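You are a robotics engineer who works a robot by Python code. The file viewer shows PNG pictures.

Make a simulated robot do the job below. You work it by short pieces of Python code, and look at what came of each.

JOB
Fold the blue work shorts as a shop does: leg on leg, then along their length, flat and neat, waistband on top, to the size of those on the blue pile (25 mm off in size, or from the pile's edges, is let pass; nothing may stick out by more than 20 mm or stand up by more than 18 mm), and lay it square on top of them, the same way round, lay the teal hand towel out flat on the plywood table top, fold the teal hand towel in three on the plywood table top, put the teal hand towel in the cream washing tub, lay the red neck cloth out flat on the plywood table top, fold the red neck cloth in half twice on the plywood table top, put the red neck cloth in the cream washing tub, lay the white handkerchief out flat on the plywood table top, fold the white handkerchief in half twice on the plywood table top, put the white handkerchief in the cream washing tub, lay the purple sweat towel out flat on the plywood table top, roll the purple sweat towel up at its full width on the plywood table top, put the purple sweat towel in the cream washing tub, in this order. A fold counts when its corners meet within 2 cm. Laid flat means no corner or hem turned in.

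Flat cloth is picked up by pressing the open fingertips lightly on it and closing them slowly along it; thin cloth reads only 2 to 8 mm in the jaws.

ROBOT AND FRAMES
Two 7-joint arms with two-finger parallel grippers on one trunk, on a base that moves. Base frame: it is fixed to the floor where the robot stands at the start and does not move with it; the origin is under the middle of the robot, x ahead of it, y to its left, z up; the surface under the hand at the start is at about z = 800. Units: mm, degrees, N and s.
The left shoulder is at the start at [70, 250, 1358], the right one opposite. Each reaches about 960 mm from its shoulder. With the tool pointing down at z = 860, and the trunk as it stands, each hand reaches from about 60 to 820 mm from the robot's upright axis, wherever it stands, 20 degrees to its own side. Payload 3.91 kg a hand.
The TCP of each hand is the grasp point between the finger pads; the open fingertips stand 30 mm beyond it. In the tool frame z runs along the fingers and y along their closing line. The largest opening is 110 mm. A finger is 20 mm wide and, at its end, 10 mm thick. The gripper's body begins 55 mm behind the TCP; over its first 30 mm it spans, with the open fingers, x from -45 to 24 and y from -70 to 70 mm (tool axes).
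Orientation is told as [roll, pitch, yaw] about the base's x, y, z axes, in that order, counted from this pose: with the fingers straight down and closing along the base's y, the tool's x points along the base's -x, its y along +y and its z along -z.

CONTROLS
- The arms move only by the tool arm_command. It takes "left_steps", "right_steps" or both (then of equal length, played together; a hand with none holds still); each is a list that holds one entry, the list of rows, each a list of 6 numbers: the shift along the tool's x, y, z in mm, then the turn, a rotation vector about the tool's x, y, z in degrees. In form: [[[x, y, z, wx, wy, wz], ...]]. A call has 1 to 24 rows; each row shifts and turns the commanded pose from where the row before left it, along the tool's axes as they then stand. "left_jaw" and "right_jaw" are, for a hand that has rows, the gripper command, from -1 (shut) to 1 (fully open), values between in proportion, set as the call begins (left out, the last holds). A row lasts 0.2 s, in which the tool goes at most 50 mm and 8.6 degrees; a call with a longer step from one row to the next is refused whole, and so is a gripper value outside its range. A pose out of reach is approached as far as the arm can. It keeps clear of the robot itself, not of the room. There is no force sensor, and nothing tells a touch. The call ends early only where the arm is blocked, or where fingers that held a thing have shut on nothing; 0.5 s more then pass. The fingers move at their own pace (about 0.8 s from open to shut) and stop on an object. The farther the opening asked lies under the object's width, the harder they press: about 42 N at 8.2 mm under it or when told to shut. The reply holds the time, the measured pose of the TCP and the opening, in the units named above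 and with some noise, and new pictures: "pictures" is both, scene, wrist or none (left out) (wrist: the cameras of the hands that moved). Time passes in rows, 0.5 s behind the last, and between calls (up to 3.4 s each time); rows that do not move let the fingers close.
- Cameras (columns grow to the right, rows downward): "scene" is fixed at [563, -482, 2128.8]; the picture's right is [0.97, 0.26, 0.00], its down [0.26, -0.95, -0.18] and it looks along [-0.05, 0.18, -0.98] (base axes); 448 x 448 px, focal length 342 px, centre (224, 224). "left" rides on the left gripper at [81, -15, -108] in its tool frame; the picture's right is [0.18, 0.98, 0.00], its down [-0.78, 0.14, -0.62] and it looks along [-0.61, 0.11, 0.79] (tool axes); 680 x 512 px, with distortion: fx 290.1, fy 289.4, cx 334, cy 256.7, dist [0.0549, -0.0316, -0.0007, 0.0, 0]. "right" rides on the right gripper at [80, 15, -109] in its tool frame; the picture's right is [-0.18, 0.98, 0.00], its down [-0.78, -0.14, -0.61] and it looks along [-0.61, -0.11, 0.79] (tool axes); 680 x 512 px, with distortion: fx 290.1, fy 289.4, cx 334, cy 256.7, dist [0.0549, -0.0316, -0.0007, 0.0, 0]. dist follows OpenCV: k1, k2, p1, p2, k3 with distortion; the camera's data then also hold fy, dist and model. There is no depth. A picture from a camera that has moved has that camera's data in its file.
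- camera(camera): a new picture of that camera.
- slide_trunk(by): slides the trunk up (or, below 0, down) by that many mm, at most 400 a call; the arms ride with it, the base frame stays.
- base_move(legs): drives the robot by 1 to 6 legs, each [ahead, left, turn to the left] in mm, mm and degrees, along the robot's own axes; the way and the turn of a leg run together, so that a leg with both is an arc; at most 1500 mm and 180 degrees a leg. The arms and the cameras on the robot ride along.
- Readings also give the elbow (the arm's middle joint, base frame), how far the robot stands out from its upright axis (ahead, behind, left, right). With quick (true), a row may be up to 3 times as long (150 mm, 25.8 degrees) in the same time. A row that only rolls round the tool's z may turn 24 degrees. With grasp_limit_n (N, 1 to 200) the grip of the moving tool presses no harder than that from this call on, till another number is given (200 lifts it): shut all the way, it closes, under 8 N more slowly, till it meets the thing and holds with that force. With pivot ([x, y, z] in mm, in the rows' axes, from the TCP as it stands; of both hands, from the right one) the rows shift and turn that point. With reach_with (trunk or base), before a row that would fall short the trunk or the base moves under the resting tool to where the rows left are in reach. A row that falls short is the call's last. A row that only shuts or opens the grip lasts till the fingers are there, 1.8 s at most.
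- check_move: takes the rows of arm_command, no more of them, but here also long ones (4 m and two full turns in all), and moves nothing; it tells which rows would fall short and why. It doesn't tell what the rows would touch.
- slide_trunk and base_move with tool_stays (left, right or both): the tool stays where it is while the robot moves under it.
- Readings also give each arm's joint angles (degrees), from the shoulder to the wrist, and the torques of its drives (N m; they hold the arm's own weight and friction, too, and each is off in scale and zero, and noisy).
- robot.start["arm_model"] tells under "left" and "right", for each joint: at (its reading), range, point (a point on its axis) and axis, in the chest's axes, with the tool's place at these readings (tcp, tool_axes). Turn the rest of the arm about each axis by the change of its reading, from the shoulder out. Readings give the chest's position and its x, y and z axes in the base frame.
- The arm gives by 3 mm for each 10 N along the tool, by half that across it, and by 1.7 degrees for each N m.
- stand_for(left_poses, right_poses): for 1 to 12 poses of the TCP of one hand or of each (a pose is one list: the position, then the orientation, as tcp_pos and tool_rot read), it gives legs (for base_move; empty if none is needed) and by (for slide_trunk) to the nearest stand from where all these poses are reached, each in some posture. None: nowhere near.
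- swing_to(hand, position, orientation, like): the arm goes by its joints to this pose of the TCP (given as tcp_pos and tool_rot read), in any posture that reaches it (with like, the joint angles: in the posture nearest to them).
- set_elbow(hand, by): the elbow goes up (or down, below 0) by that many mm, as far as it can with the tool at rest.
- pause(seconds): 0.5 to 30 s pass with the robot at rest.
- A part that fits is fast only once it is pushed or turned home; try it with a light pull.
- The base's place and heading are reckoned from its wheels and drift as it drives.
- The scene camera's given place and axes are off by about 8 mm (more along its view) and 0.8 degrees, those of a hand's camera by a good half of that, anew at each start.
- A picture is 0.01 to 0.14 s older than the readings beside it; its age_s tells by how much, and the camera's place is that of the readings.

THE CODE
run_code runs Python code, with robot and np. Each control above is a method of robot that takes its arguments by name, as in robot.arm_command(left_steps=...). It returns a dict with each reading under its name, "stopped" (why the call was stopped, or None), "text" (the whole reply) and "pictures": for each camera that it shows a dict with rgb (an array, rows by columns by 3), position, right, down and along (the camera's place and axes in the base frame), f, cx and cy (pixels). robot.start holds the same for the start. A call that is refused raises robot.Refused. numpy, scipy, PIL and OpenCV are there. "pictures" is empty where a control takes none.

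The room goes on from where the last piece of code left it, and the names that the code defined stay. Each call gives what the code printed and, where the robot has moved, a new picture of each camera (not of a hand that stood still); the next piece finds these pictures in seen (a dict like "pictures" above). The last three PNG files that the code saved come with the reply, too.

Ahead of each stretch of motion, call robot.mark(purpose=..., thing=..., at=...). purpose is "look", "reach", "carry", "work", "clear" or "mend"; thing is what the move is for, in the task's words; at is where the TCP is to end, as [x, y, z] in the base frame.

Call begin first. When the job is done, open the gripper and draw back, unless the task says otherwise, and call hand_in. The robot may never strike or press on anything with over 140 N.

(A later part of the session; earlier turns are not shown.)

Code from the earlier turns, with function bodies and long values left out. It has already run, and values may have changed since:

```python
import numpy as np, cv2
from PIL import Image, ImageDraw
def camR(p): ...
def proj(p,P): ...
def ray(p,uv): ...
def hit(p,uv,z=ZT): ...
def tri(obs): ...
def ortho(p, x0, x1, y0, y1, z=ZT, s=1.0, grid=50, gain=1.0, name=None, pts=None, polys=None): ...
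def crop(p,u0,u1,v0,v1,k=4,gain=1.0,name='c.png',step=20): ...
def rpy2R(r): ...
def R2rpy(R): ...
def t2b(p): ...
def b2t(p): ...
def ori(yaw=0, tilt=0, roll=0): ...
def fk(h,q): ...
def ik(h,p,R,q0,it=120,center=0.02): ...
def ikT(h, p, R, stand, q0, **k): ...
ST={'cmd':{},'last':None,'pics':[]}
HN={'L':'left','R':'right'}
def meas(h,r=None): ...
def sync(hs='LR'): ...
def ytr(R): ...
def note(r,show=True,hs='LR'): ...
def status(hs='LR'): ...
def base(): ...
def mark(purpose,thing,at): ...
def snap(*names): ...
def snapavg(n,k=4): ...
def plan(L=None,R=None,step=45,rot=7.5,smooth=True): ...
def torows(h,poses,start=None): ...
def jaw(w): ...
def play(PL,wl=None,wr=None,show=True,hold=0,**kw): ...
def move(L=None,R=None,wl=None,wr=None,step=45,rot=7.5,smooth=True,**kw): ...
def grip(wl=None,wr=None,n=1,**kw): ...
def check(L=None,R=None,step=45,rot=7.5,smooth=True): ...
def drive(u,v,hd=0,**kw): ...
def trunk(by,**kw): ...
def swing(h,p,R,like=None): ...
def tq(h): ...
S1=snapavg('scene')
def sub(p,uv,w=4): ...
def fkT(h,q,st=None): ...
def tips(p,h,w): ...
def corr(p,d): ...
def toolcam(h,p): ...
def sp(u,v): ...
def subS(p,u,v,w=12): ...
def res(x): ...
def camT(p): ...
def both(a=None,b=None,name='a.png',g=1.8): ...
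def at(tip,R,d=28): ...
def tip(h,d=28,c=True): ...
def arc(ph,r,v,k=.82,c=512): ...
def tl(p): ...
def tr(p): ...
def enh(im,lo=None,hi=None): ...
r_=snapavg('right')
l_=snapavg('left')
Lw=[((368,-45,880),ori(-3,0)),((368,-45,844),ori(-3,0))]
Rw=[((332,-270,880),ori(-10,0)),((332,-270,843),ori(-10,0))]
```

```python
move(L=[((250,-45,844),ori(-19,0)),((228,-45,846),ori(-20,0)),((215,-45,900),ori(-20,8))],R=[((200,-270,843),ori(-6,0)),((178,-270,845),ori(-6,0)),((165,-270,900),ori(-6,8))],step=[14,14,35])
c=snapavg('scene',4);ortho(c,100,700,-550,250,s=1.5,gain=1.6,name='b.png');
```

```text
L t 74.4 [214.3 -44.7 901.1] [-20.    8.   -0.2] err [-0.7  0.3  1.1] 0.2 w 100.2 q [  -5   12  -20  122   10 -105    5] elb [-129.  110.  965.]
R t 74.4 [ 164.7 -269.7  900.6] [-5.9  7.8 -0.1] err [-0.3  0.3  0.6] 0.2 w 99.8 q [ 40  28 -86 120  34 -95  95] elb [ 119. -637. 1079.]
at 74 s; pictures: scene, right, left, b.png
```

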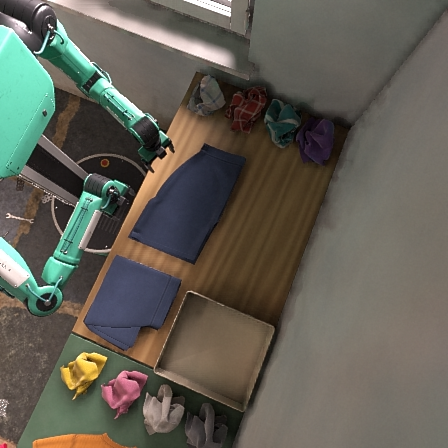

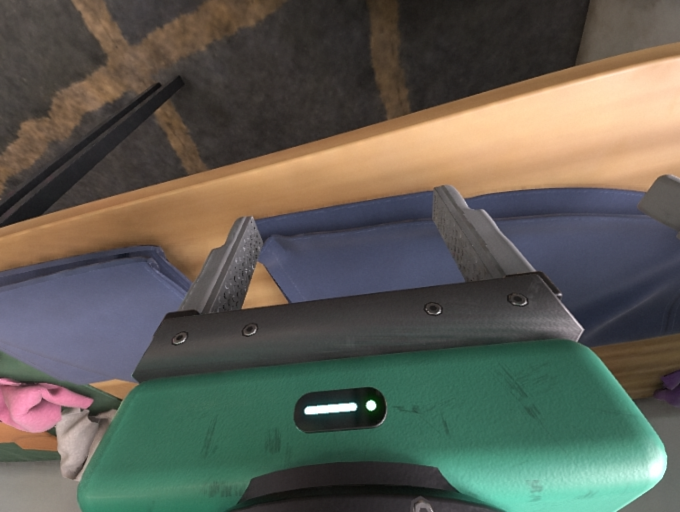

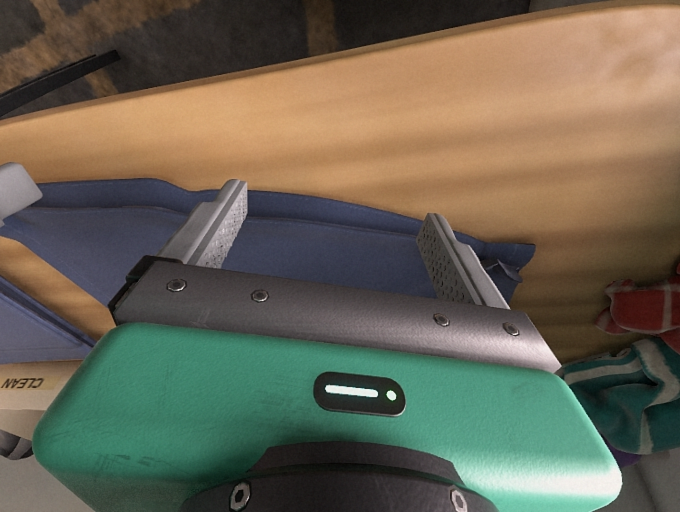

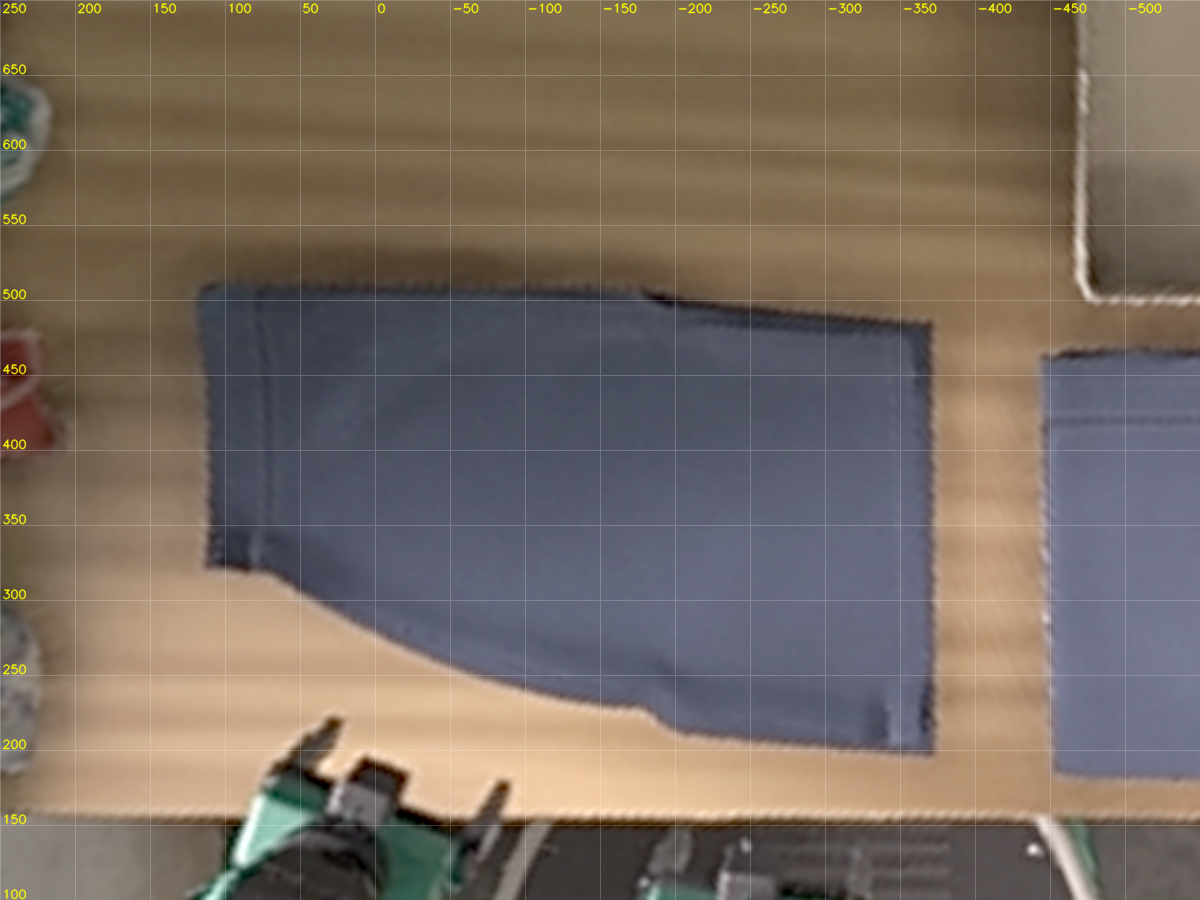

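```python
r_=snapavg('right');crop(r_,220,680,160,330,k=3,gain=1.3,name='a.png');
l_=snapavg('left');crop(l_,380,600,190,330,k=6,gain=1.6,name='b.png');
im=ortho(c,170,560,-420,150,s=2.5,grid=0);Image.fromarray(enh(im,40,130)).save('c.png')
```

```text
at 74 s; pictures: a.png, b.png, c.png
```

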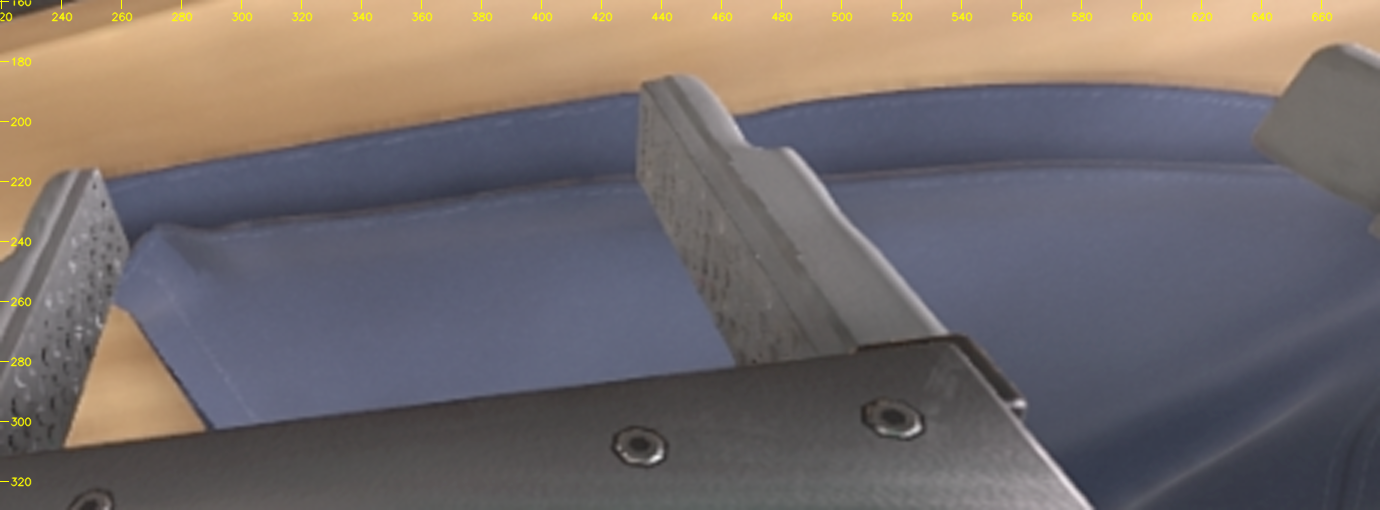

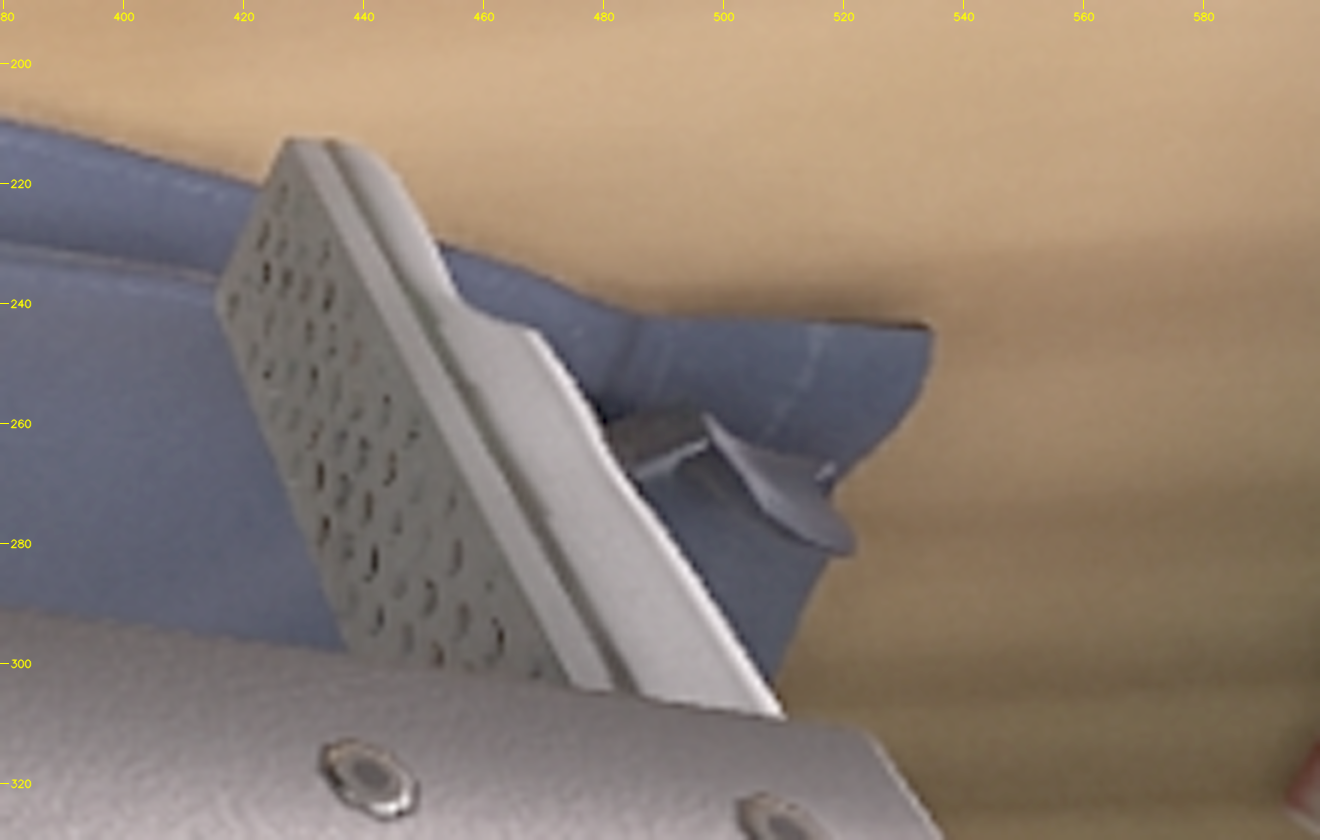

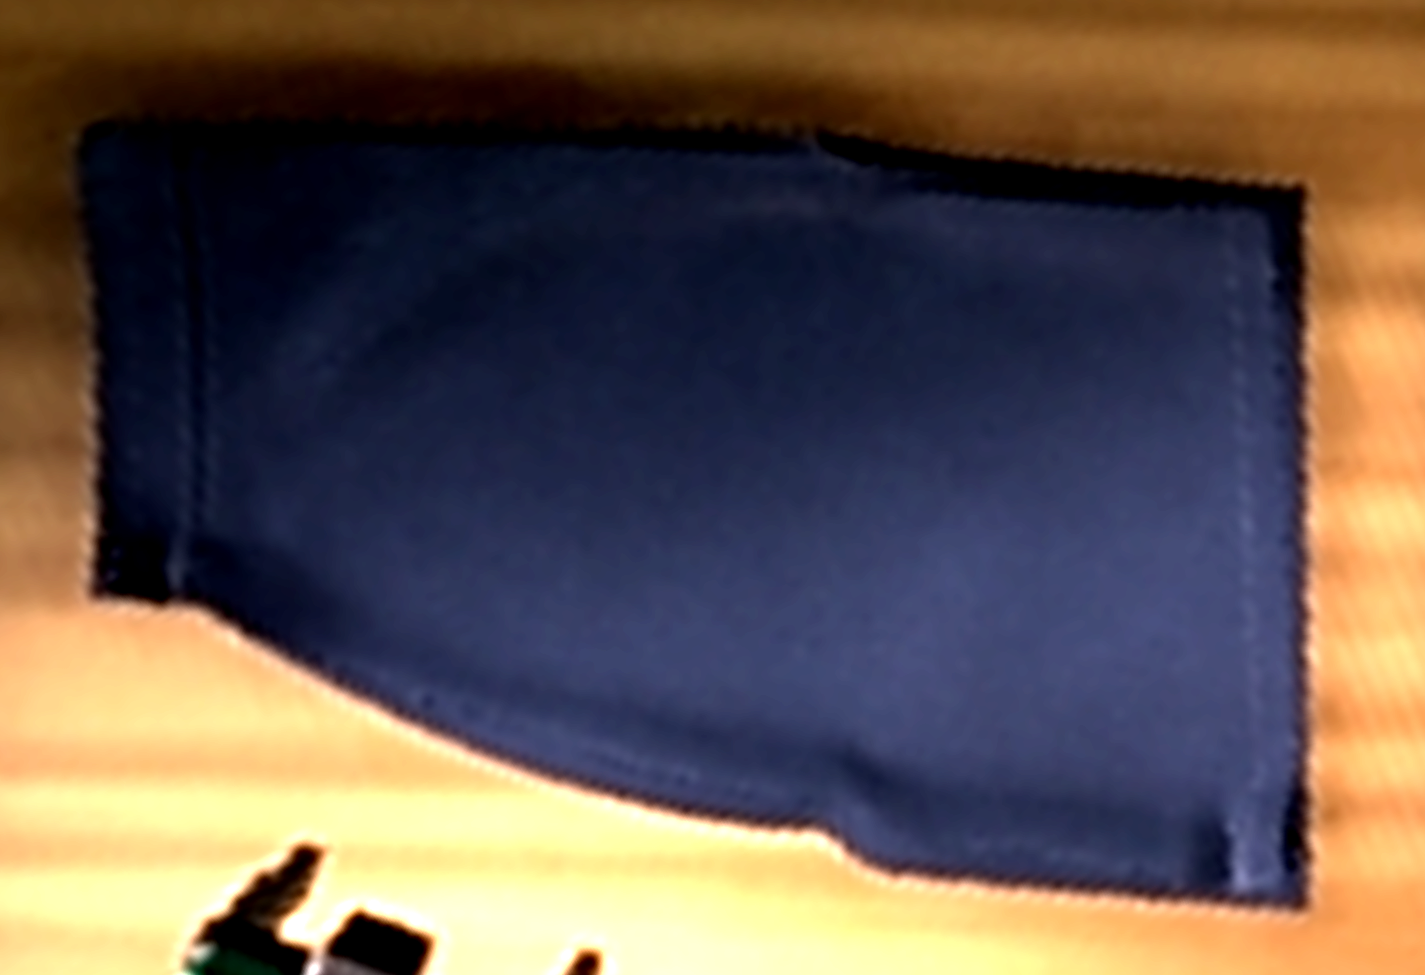

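```python
mark('mend','blue work shorts',(335,88,838))
move(L=[((330,60,890),ori(0,0)),((385,88,858),ori(0,0)),((380,88,842),ori(0,0)),((337,88,841.5),ori(0,0)),((335,88,835.5),ori(0,0))],
     R=[((230,-325,890),ori(0,0)),((268,-340,856),ori(0,0)),((262,-340,840),ori(0,0)),((214,-340,839.5),ori(0,0)),((212,-340,833.5),ori(0,0))],wl=6,wr=6,step=[45,35,12,14,4])
both()
```

```text
L t 77.4 [335.   88.3 838.5] [ 0.1  0.2 -0.4] err [0.  0.3 3. ] 0.5 w 5.4 q [   9   14   -6   93   15 -101    7] elb [-34. 126. 978.]
R t 77.4 [ 211.7 -339.6  835.1] [-0.  -0.   0.2] err [-0.3  0.4  1.6] 0.2 w 4.8 q [ 40  36 -85 109  44 -80  75] elb [ 105. -687. 1103.]
at 77 s; pictures: scene, right, left, a.png
```

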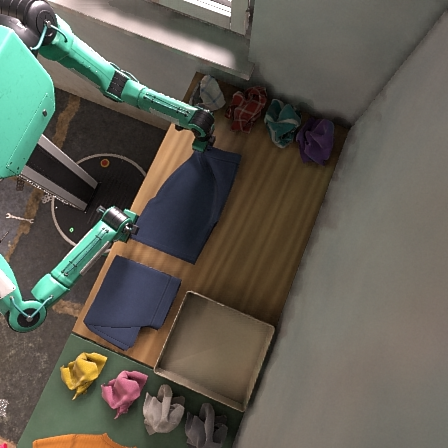

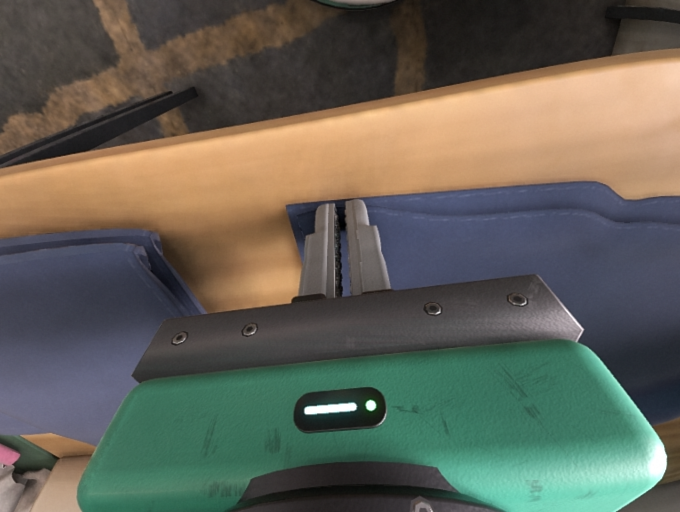

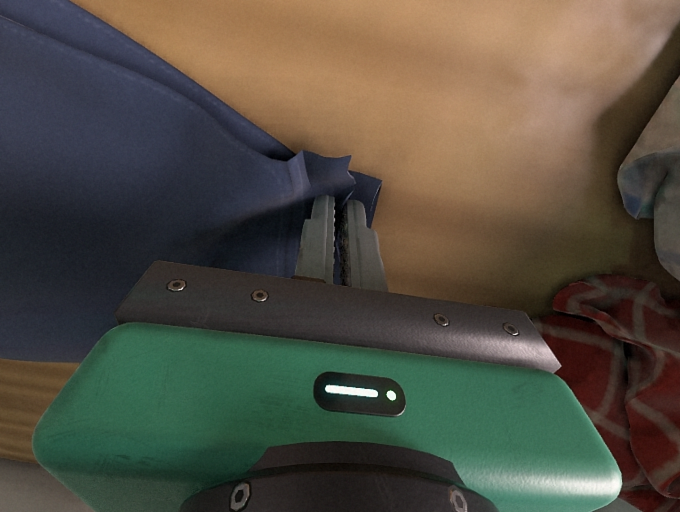

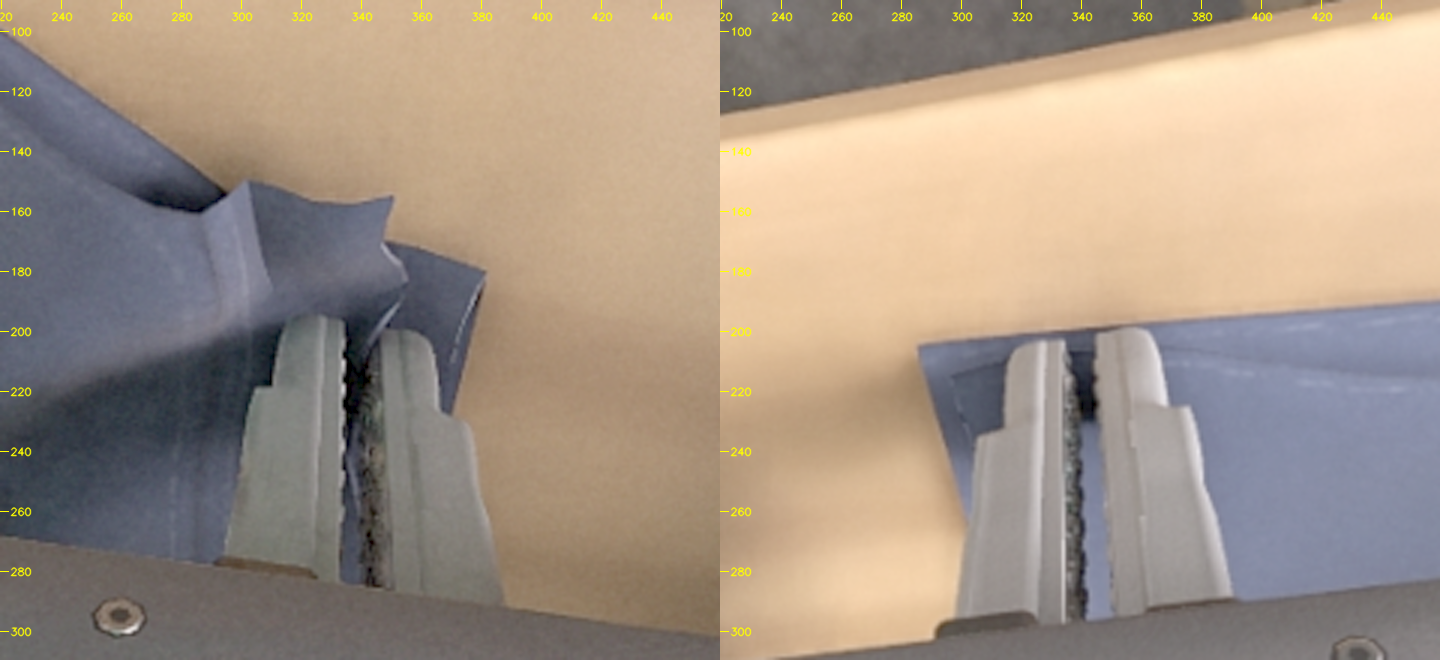

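```python
c=snapavg('scene',4);ortho(c,150,600,-450,250,s=2,gain=1.6,name='a.png');
l_=snapavg('left');ortho(l_,250,560,-100,200,z=810,s=4,gain=1.8,name='b.png');
```

```text
at 77 s; pictures: a.png, b.png
```

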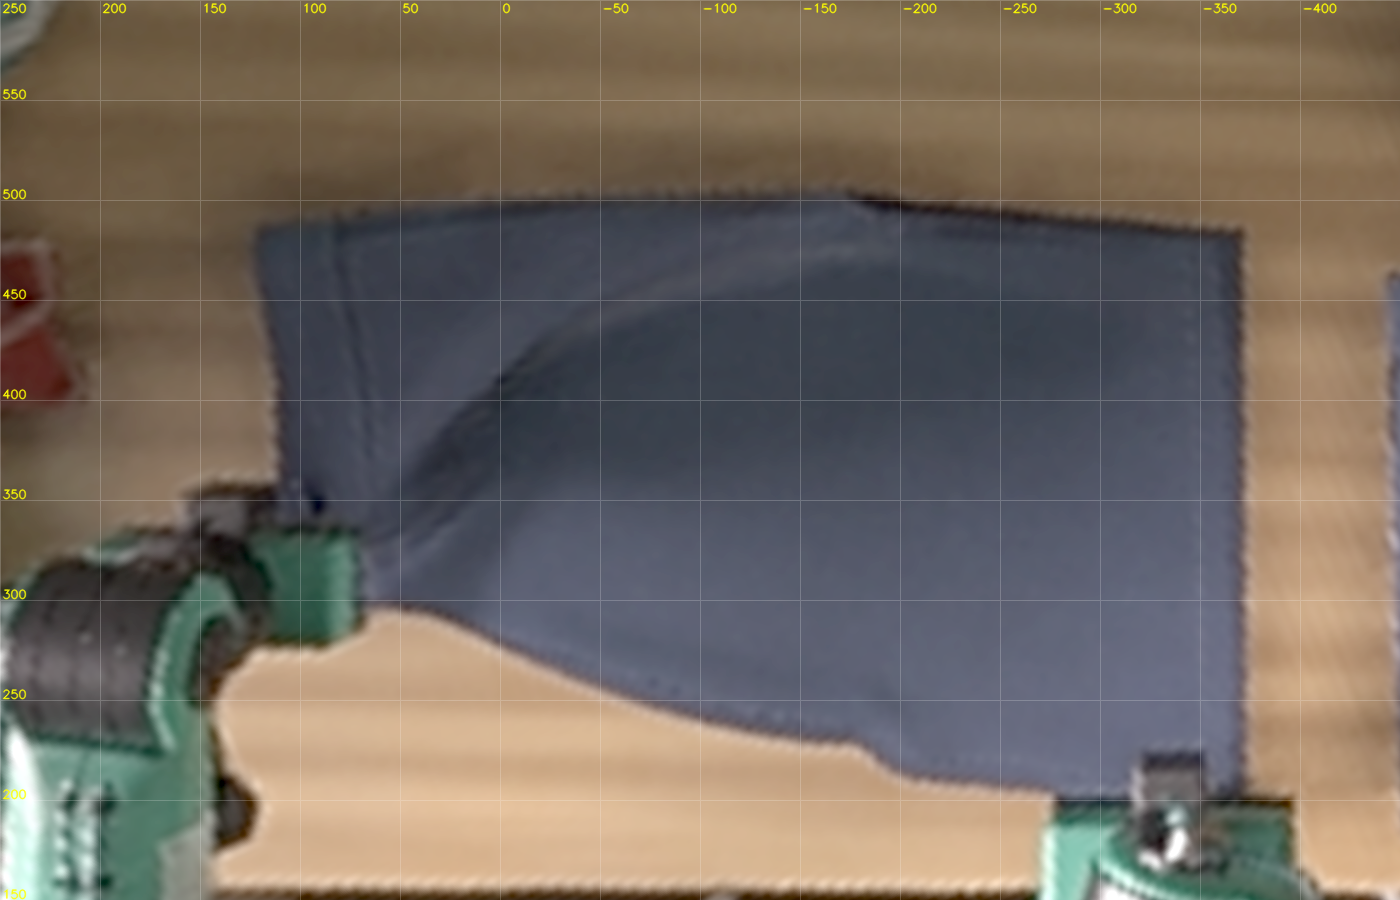

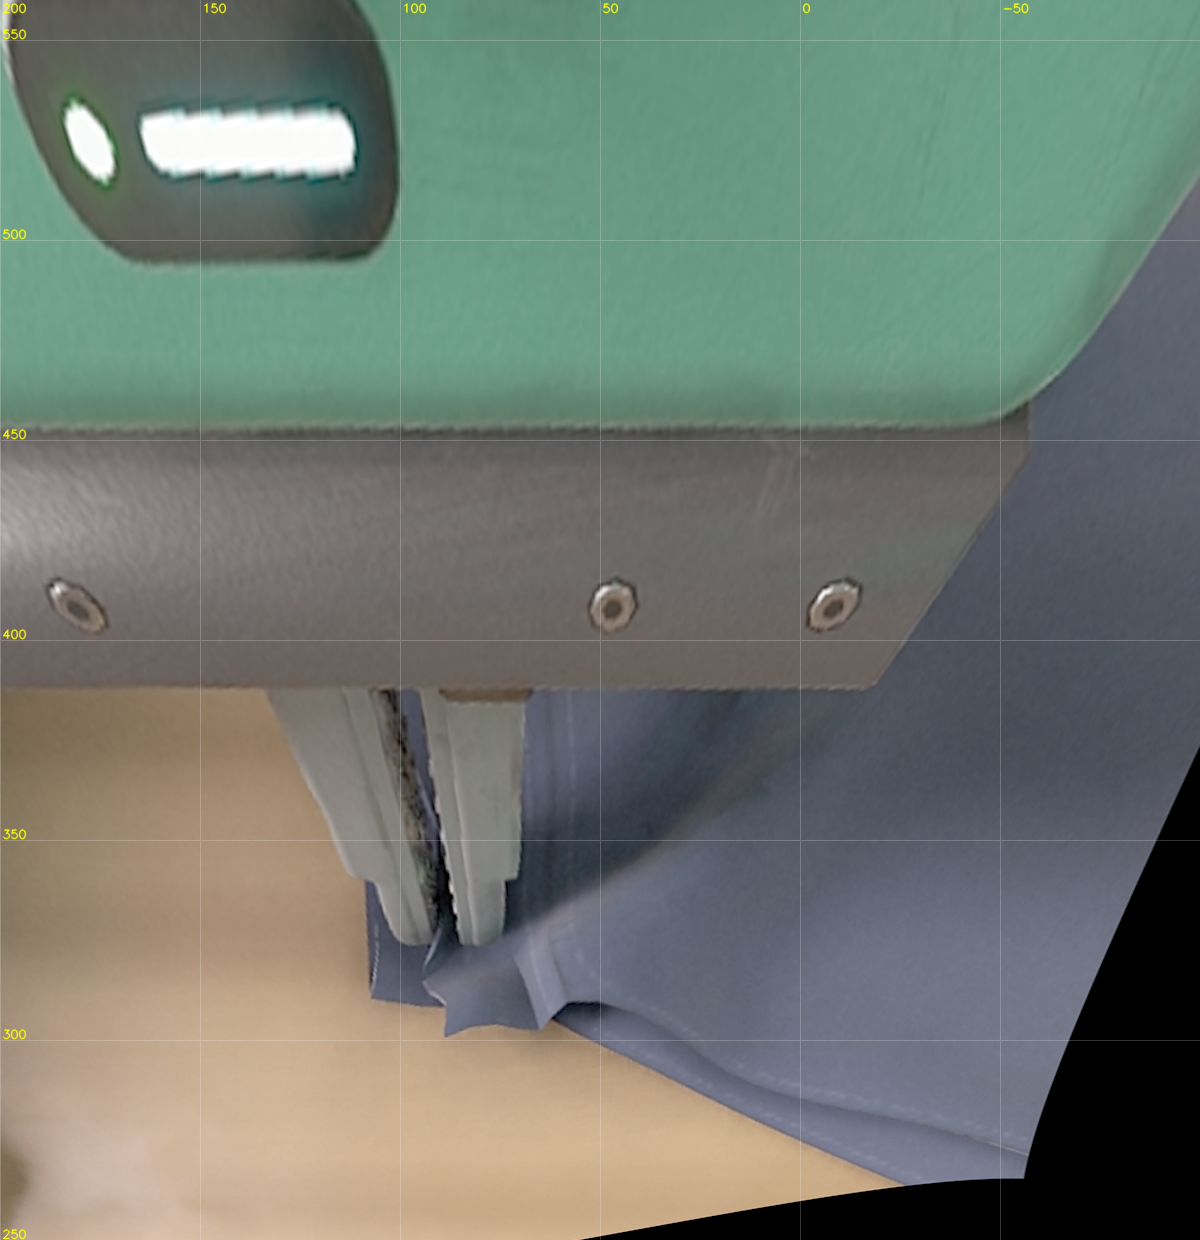

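```python
mark('mend','blue work shorts',(490,88,842))
move(R=[((212,-340,870),ori(0,0)),((215,-340,930),ori(0,15))],L=[((335,88,841),ori(0,0)),((343,106,841),ori(0,0))],step=[20,25])
move(L=[((345,106,862),ori(0,0)),((420,92,875),ori(0,0)),((448,86,860),ori(0,0)),((450,86,842),ori(0,0)),((490,89,842),ori(0,0)),((490,89,865),ori(0,0)),((440,110,930),ori(0,10))],step=[20,40,30,10,12,20,45],smooth=True)
c=snapavg('scene',4);ortho(c,150,600,-450,250,s=2,gain=1.6,name='a.png');
l_=snapavg('left');ortho(l_,300,600,-200,200,z=810,s=3,gain=1.8,name='b.png');
```

```text
L t 79.4 [342.2 105.7 841.5] [ 0.  -0.1 -0.4] err [-0.8 -0.3  0.5] 0.4 w 5.4 q [  10   15   -5   92   16 -101    5] elb [-27. 135. 982.]
R t 79.4 [ 214.6 -339.3  930.3] [ 0.1 14.7  0.4] err [-0.4  0.7  0.3] 0.5 w 4.8 q [ 44  39 -84 125  32 -88  84] elb [ 110. -707. 1127.]
L t 82.5 [439.  110.3 930.5] [-0.  10.1 -0.1] err [-1.   0.3  0.5] 0.1 w 5.1 q [  22   15   -4   89   16 -100    4] elb [  50.  132. 1008.]
at 82 s; pictures: scene, right, left, a.png, b.png
```

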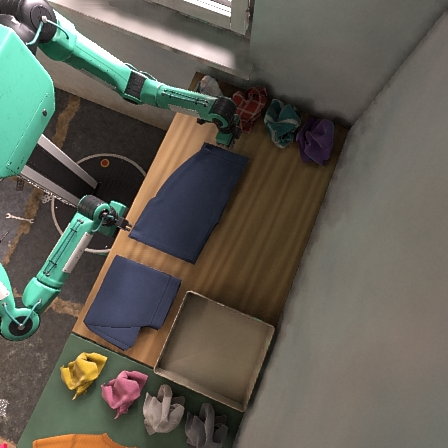

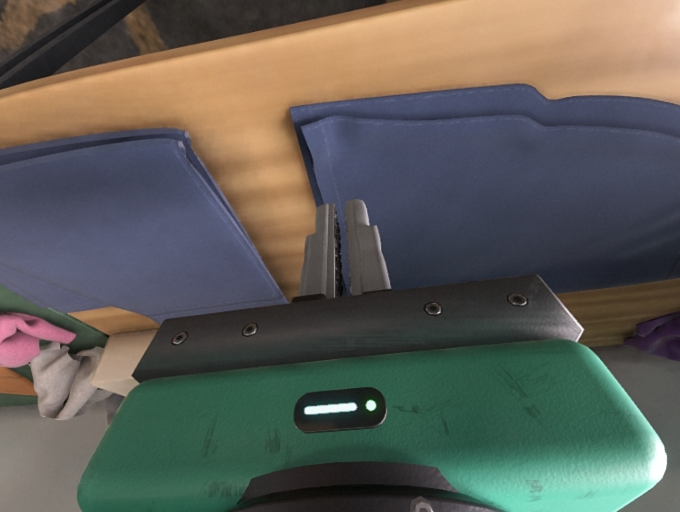

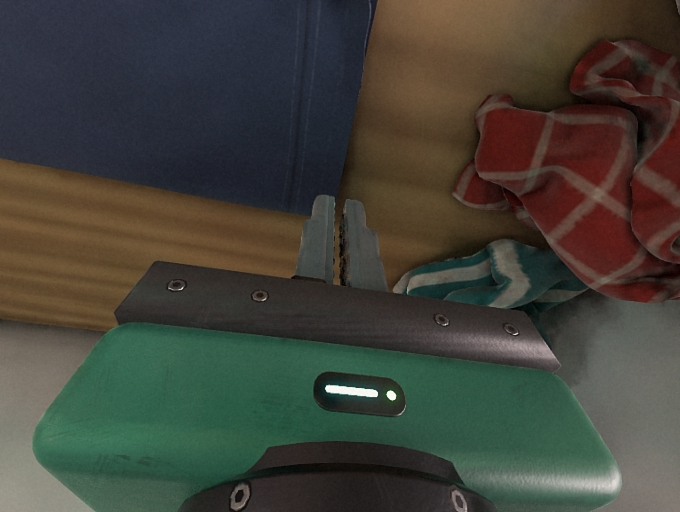

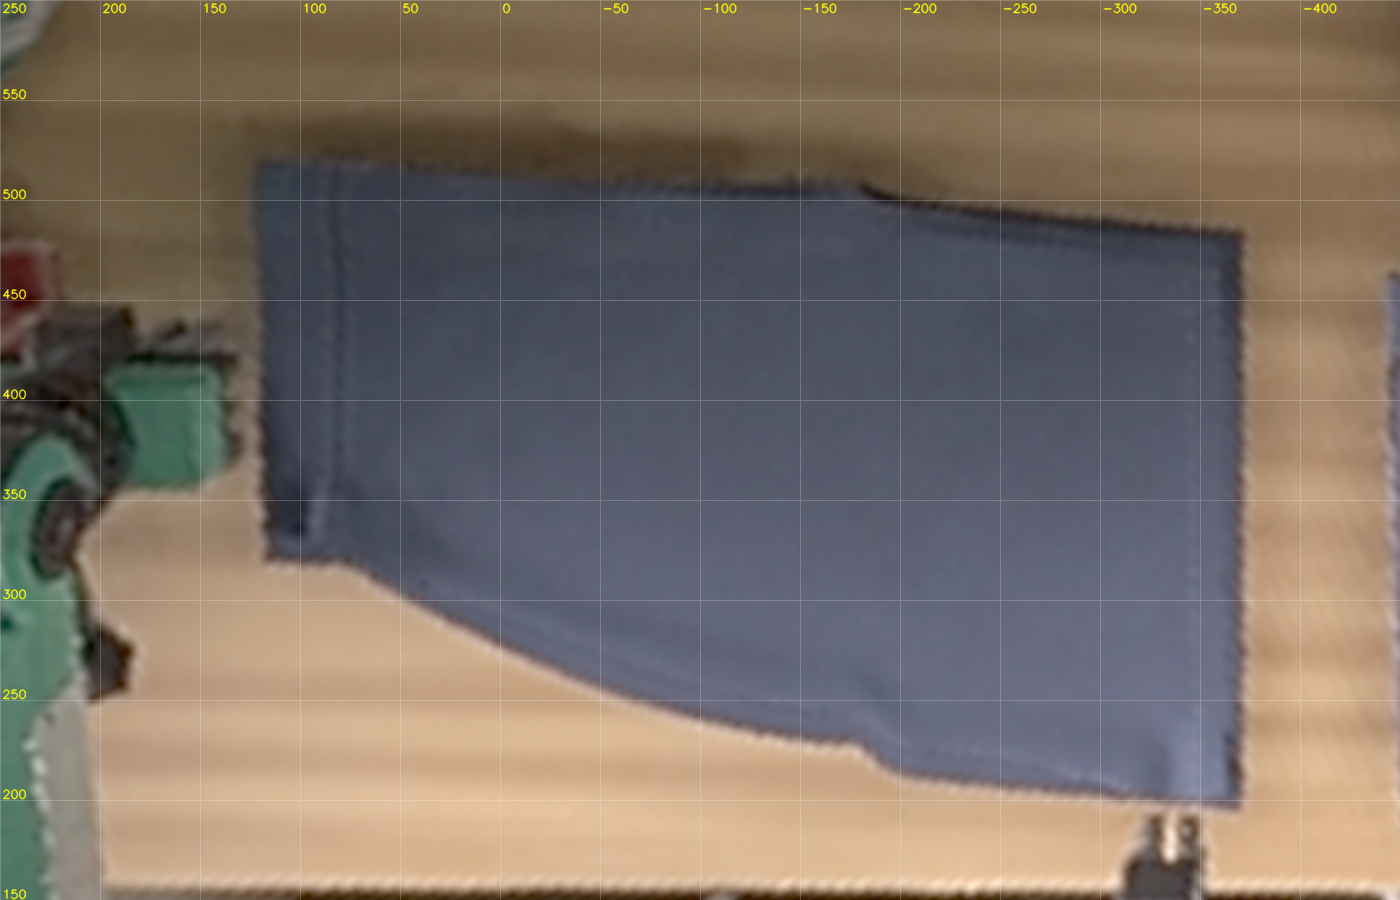

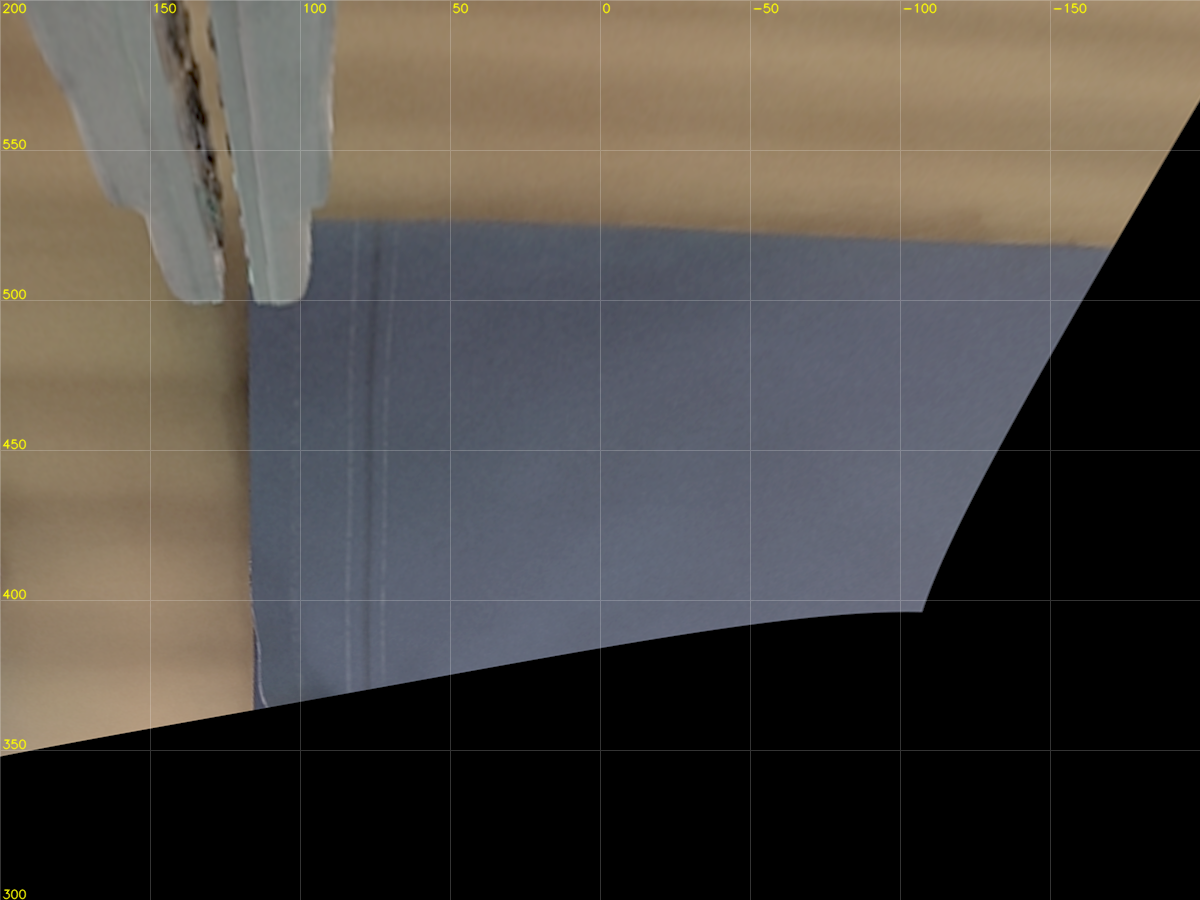

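```python
def trystand(st,paths,center=0.004):
    print('stand',st)
    for h,path in paths.items():
        q=ST['last'][HN[h]+'_joint angles']
        for P,R in path:
            q,e,a,pts=ikT(HN[h],P,R,st,q,center=center);print('  ',h,np.round(P),q.round().astype(int),round(e,1),round(a,1),'elb',pts[3].round())
pa={'L':[at((492,102,806),ori(0,5)),at((492,140,886),ori(0,10)),at((492,-105,1045),ori(0,20)),at((492,-330,825),ori(0,15))],
    'R':[at((350,102,806),ori(0,33)),at((350,140,886),ori(0,38)),at((350,-105,1045),ori(0,48)),at((350,-330,825),ori(0,42))]}
trystand([-120,-180,0,1358],pa);trystand([-150,-160,0,1358],pa);trystand([-150,-180,10,1358],pa)
```

```text
stand [-120, -180, 0, 1358]
   L [490. 102. 834.] [ 21  13 -13  78  16 -91  10] 0.0 0.0 elb [ 108.  159. 1001.]
   L [487. 140. 914.] [ 21  23 -15  91  25 -96  14] 0.0 0.0 elb [ 102.  222. 1020.]
   L [ 482. -105. 1071.] [  38   11  -39  103   21 -110   43] 0.0 0.0 elb [ 208.  133. 1059.]
   L [ 485. -330.  852.] [ 41 -13 -61  53  17 -78  56] 0.0 0.0 elb [ 214.  -36. 1077.]
   R [335. 102. 829.] [ 37 -23 -89  53   4 -77  89] 4.0 0.3 elb [ 167. -255. 1071.]
   R [333. 140. 908.] [ 40 -23 -89  57   2 -85  89] 62.1 4.3 elb [ 184. -255. 1085.]
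   R [ 329. -105. 1064.] [  46    7  -83  117   -1 -110   83] 0.0 0.0 elb [ 241. -456. 1085.]
   R [ 331. -330.  846.] [ 29  41 -84 113  -9 -71  88] 0.0 0.0 elb [ 108. -674. 1084.]
stand [-150, -160, 0, 1358]
   L [490. 102. 834.] [ 25  11 -15  72  15 -90  10] 0.0 0.0 elb [ 108.  162. 1012.]
   L [487. 140. 914.] [ 25  20 -17  85  23 -95  14] 0.0 0.0 elb [ 100.  221. 1026.]
   L [ 482. -105. 1071.] [  41    7  -39   96   19 -108   42] 0.0 0.0 elb [ 194.  128. 1069.]
   L [ 485. -330.  852.] [ 46 -19 -59  39  19 -72  53] 0.0 0.0 elb [ 197.  -56. 1110.]
   R [335. 102. 829.] [ 39 -21 -89  54   6 -75  87] 0.0 0.0 elb [ 153. -250. 1075.]
   R [333. 140. 908.] [ 42 -23 -88  58   4 -83  87] 24.0 1.7 elb [ 165. -235. 1094.]
   R [ 329. -105. 1064.] [  49   11  -82  117    3 -106   83] 0.0 0.0 elb [ 222. -463. 1102.]
   R [ 331. -330.  846.] [ 32  42 -84 110  -6 -67  87] 0.0 0.0 elb [  87. -663. 1098.]
stand [-150, -180, 10, 1358]
   L [490. 102. 834.] [ 34   4 -23  60  15 -86   7] 0.0 0.0 elb [ 105.  143. 1037.]
   L [487. 140. 914.] [ 34  13 -25  75  23 -92  10] 0.0 0.0 elb [  93.  199. 1045.]
   L [ 482. -105. 1071.] [  46    1  -46   88   22 -103   39] 0.0 0.0 elb [ 171.  121. 1091.]
   L [ 485. -330.  852.] [ 54 -23 -83  25  41 -63  52] 91.0 5.9 elb [ 194.  -42. 1149.]
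   R [335. 102. 829.] [ 41 -14 -86  59   8 -79  93] 0.0 0.0 elb [ 194. -257. 1072.]
   R [333. 140. 908.] [ 45 -18 -84  62   5 -87  92] 0.0 0.0 elb [ 199. -228. 1095.]
   R [ 329. -105. 1064.] [  49   17  -81  121    3 -112   89] 0.0 0.0 elb [ 270. -456. 1106.]
   R [ 331. -330.  846.] [ 28  49 -83 114  -9 -72  96] 0.0 0.0 elb [ 144. -673. 1114.]
at 82 s; pictures: none, as the robot has not moved
```

```python
mark('reach','blue work shorts',(490,102,836))
drive(-175,-115,0,tool_stays='left')
Lw=[at((485,104,880),ori(0,6)),at((495,104,835),ori(0,5))];Rw=[at((290,-20,900),ori(0,28)),at((345,104,835),ori(0,33))]
check(L=Lw,R=Rw)
```

```text
L t 85.1 [440.1 110.1 929.7] [0.1 9.9 0. ] err [0. 0. 0.] 0.0 w 5.1 q [  22    7  -12   92    9 -102   12] elb [ 62. 181. 997.]
R t 85.1 [ 225.2 -231.9  930. ] [ 0.2 14.7  0.3] err [0. 0. 0.] 0.0 w 4.8 q [ 44  39 -84 125  32 -88  84] elb [ 121. -600. 1127.]
base [-176.3 -114.8    0.3 1357.8]
9 rows: every row is in reach
at 85 s; pictures: scene, right
```

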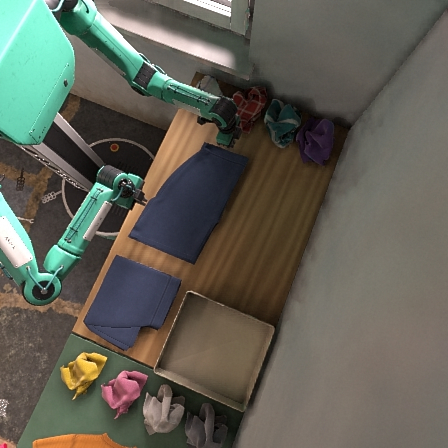

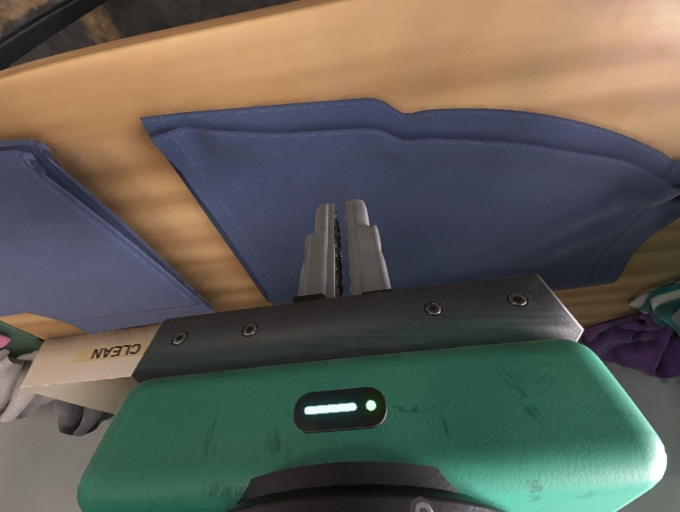

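```python
for i,p in enumerate(ST['pics']):
    if p['name']=='left': print(i,p['t'],p['position'].round(),end=' | ')
pl=[p for p in ST['pics'] if p['name']=='left']
a=[p for p in pl if abs(p['position'][0]-186)<12 and abs(p['position'][2]-925)<12]
b=[p for p in pl if abs(p['position'][0]-120)<12]
print(len(a),len(b))
Image.fromarray(np.hstack([crop(a[0],560,680,380,500,k=4,gain=1.5,name=None),crop(b[0],540,660,320,440,k=4,gain=1.5,name=None),crop(S1,200,260,40,100,k=8,gain=1.5,name=None)])).save('a.png')
```

```text
2 0.0 [ 548.  305. 1111.] | 5 2.3 [ 558.   14. 1111.] | 8 None [ 557.   14. 1021.] | 9 11.4 [619.  69. 958.] | 12 None [621.  66. 950.] | 14 None [622.  66. 951.] | 16 None [ 567.   65. 1043.] | 19 None [184.  65. 929.] | 26 33.9 [192.  65. 866.] | 29 37.3 [ 409.   66. 1076.] | 48 66.4 [116.  65. 966.] | 51 74.4 [ 119.  -26. 1004.] | 52 None [254.  74. 953.] | 55 77.4 [254.  74. 953.] | 57 82.5 [ 339.   95. 1029.] | 1 2
at 85 s; pictures: a.png
```

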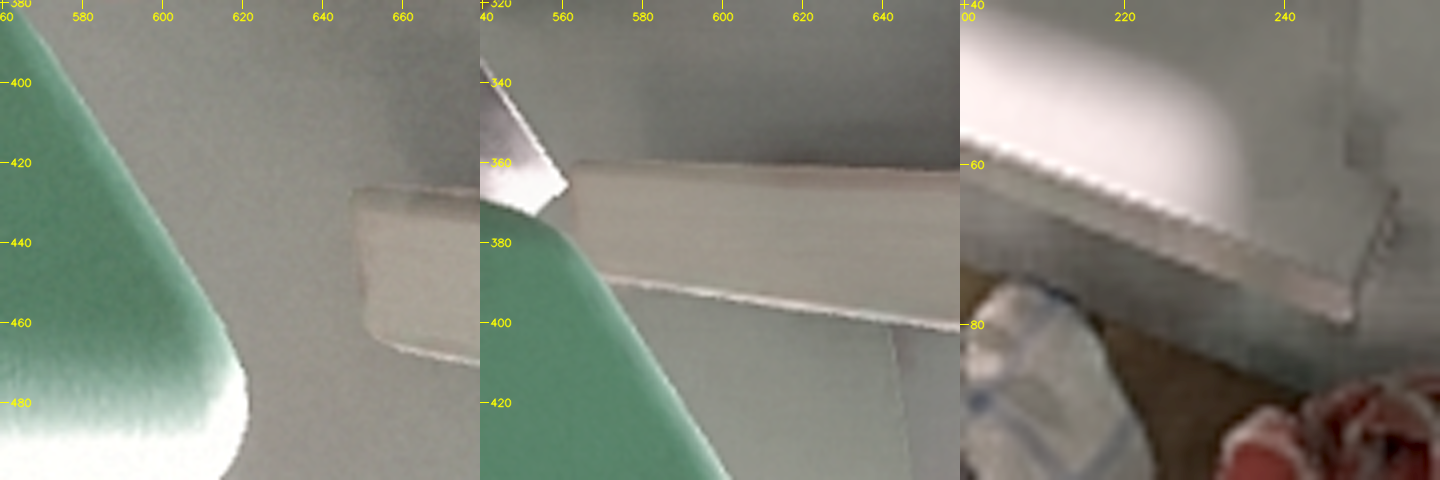

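```python
print(tri([(a[0],(649,432)),(b[0],(563,364)),(S1,(248,80))]))
print(tri([(a[0],(652,462)),(S1,(248.5,75.5))]))
print(hit(S1,(196,72),803),hit(S1,(350.5,127.5),803))
```

```text
(array([412.3, 353.7, 957.3]), [0.8, 0.8, 0.3])
(array([412.5, 356.2, 979.7]), [2.0, 2.0])
[160.6 400.7 803. ] [869.3 413.8 803. ]
at 85 s; pictures: none, as the robot has not moved
```

```python
move(L=[at((496,104,838),ori(0,4))],R=[at((310,-70,880),ori(0,32))],wl=44,wr=44)
r=robot.set_elbow(hand='left',by=65);note(r)
check(R=[at((335,60,860),ori(0,39)),at((346,104,830),ori(0,40))])
```

```text
L t 87.0 [494.4 104.1 865.3] [0.2 3.9 0. ] err [ 0.4  0.1 -0.6] 0.2 w 44.2 q [ 31   4 -13  69  10 -94  10] elb [ 113.  164. 1025.]
R t 87.0 [295.5 -71.2 903.8] [ 0.1 32.1  0.3] err [ 0.4 -1.2  0.1] 0.3 w 43.8 q [ 45  14 -89 104  13 -90  90] elb [ 173. -442. 1081.]
L t 88.6 [494.8 104.2 865.6] [0.3 4.1 0.1] err [ 0.8  0.2 -0.3] 0.3 w 44.2 q [ 43  24 -52  69  44 -83  32] elb [ 156.  285. 1094.]
R t 88.6 [295.7 -70.9 904. ] [ 0.1 32.1  0.3] err [ 0.5 -0.9  0.3] 0.3 w 43.8 q [ 45  14 -89 104  13 -90  90] elb [ 174. -442. 1080.]
5 rows: every row is in reach
at 89 s; pictures: scene, right, left
```

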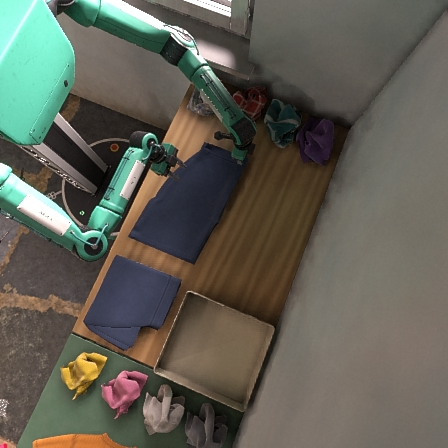

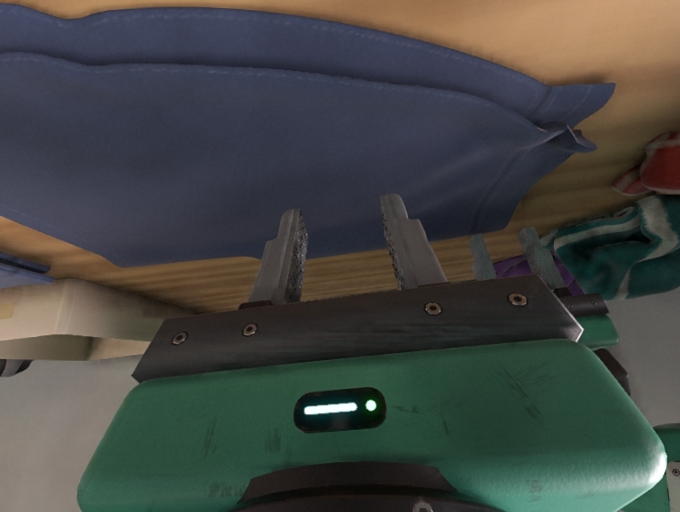

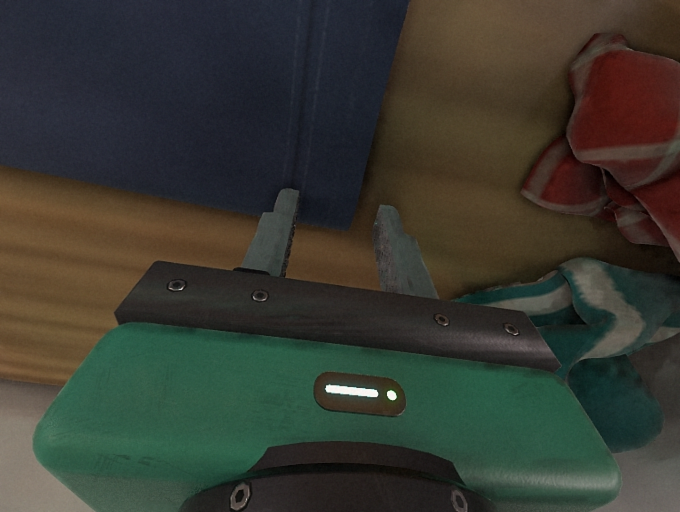

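```python
move(R=[at((345,60,865),ori(0,39,-4)),at((358,100,840),ori(0,40,-5))],L=[at((496,101,832),ori(0,4,-4)),at((496,100,826),ori(0,4,-5))])
l_=snapavg('left');r_=snapavg('right')
Image.fromarray(np.hstack([ortho(l_,420,560,30,170,z=808,s=5,gain=1.8,grid=10),ortho(r_,290,430,30,170,z=806,s=5,gain=1.6,grid=10)])).save('a.png')
```

```text
L t 90.7 [493.9 102.3 855.2] [-0.2  4.3 -5.1] err [-0.2 -0.1  1.4] 0.4 w 44.2 q [ 41  24 -50  68  47 -80  29] elb [ 148.  287. 1088.]
R t 90.7 [340.  101.2 862.2] [ 0.1 40.1 -5.1] err [-0.  -0.6  0.8] 0.1 w 43.8 q [ 45 -14 -94  65   6 -83  90] elb [ 166. -246. 1088.]
at 91 s; pictures: scene, right, left, a.png
```

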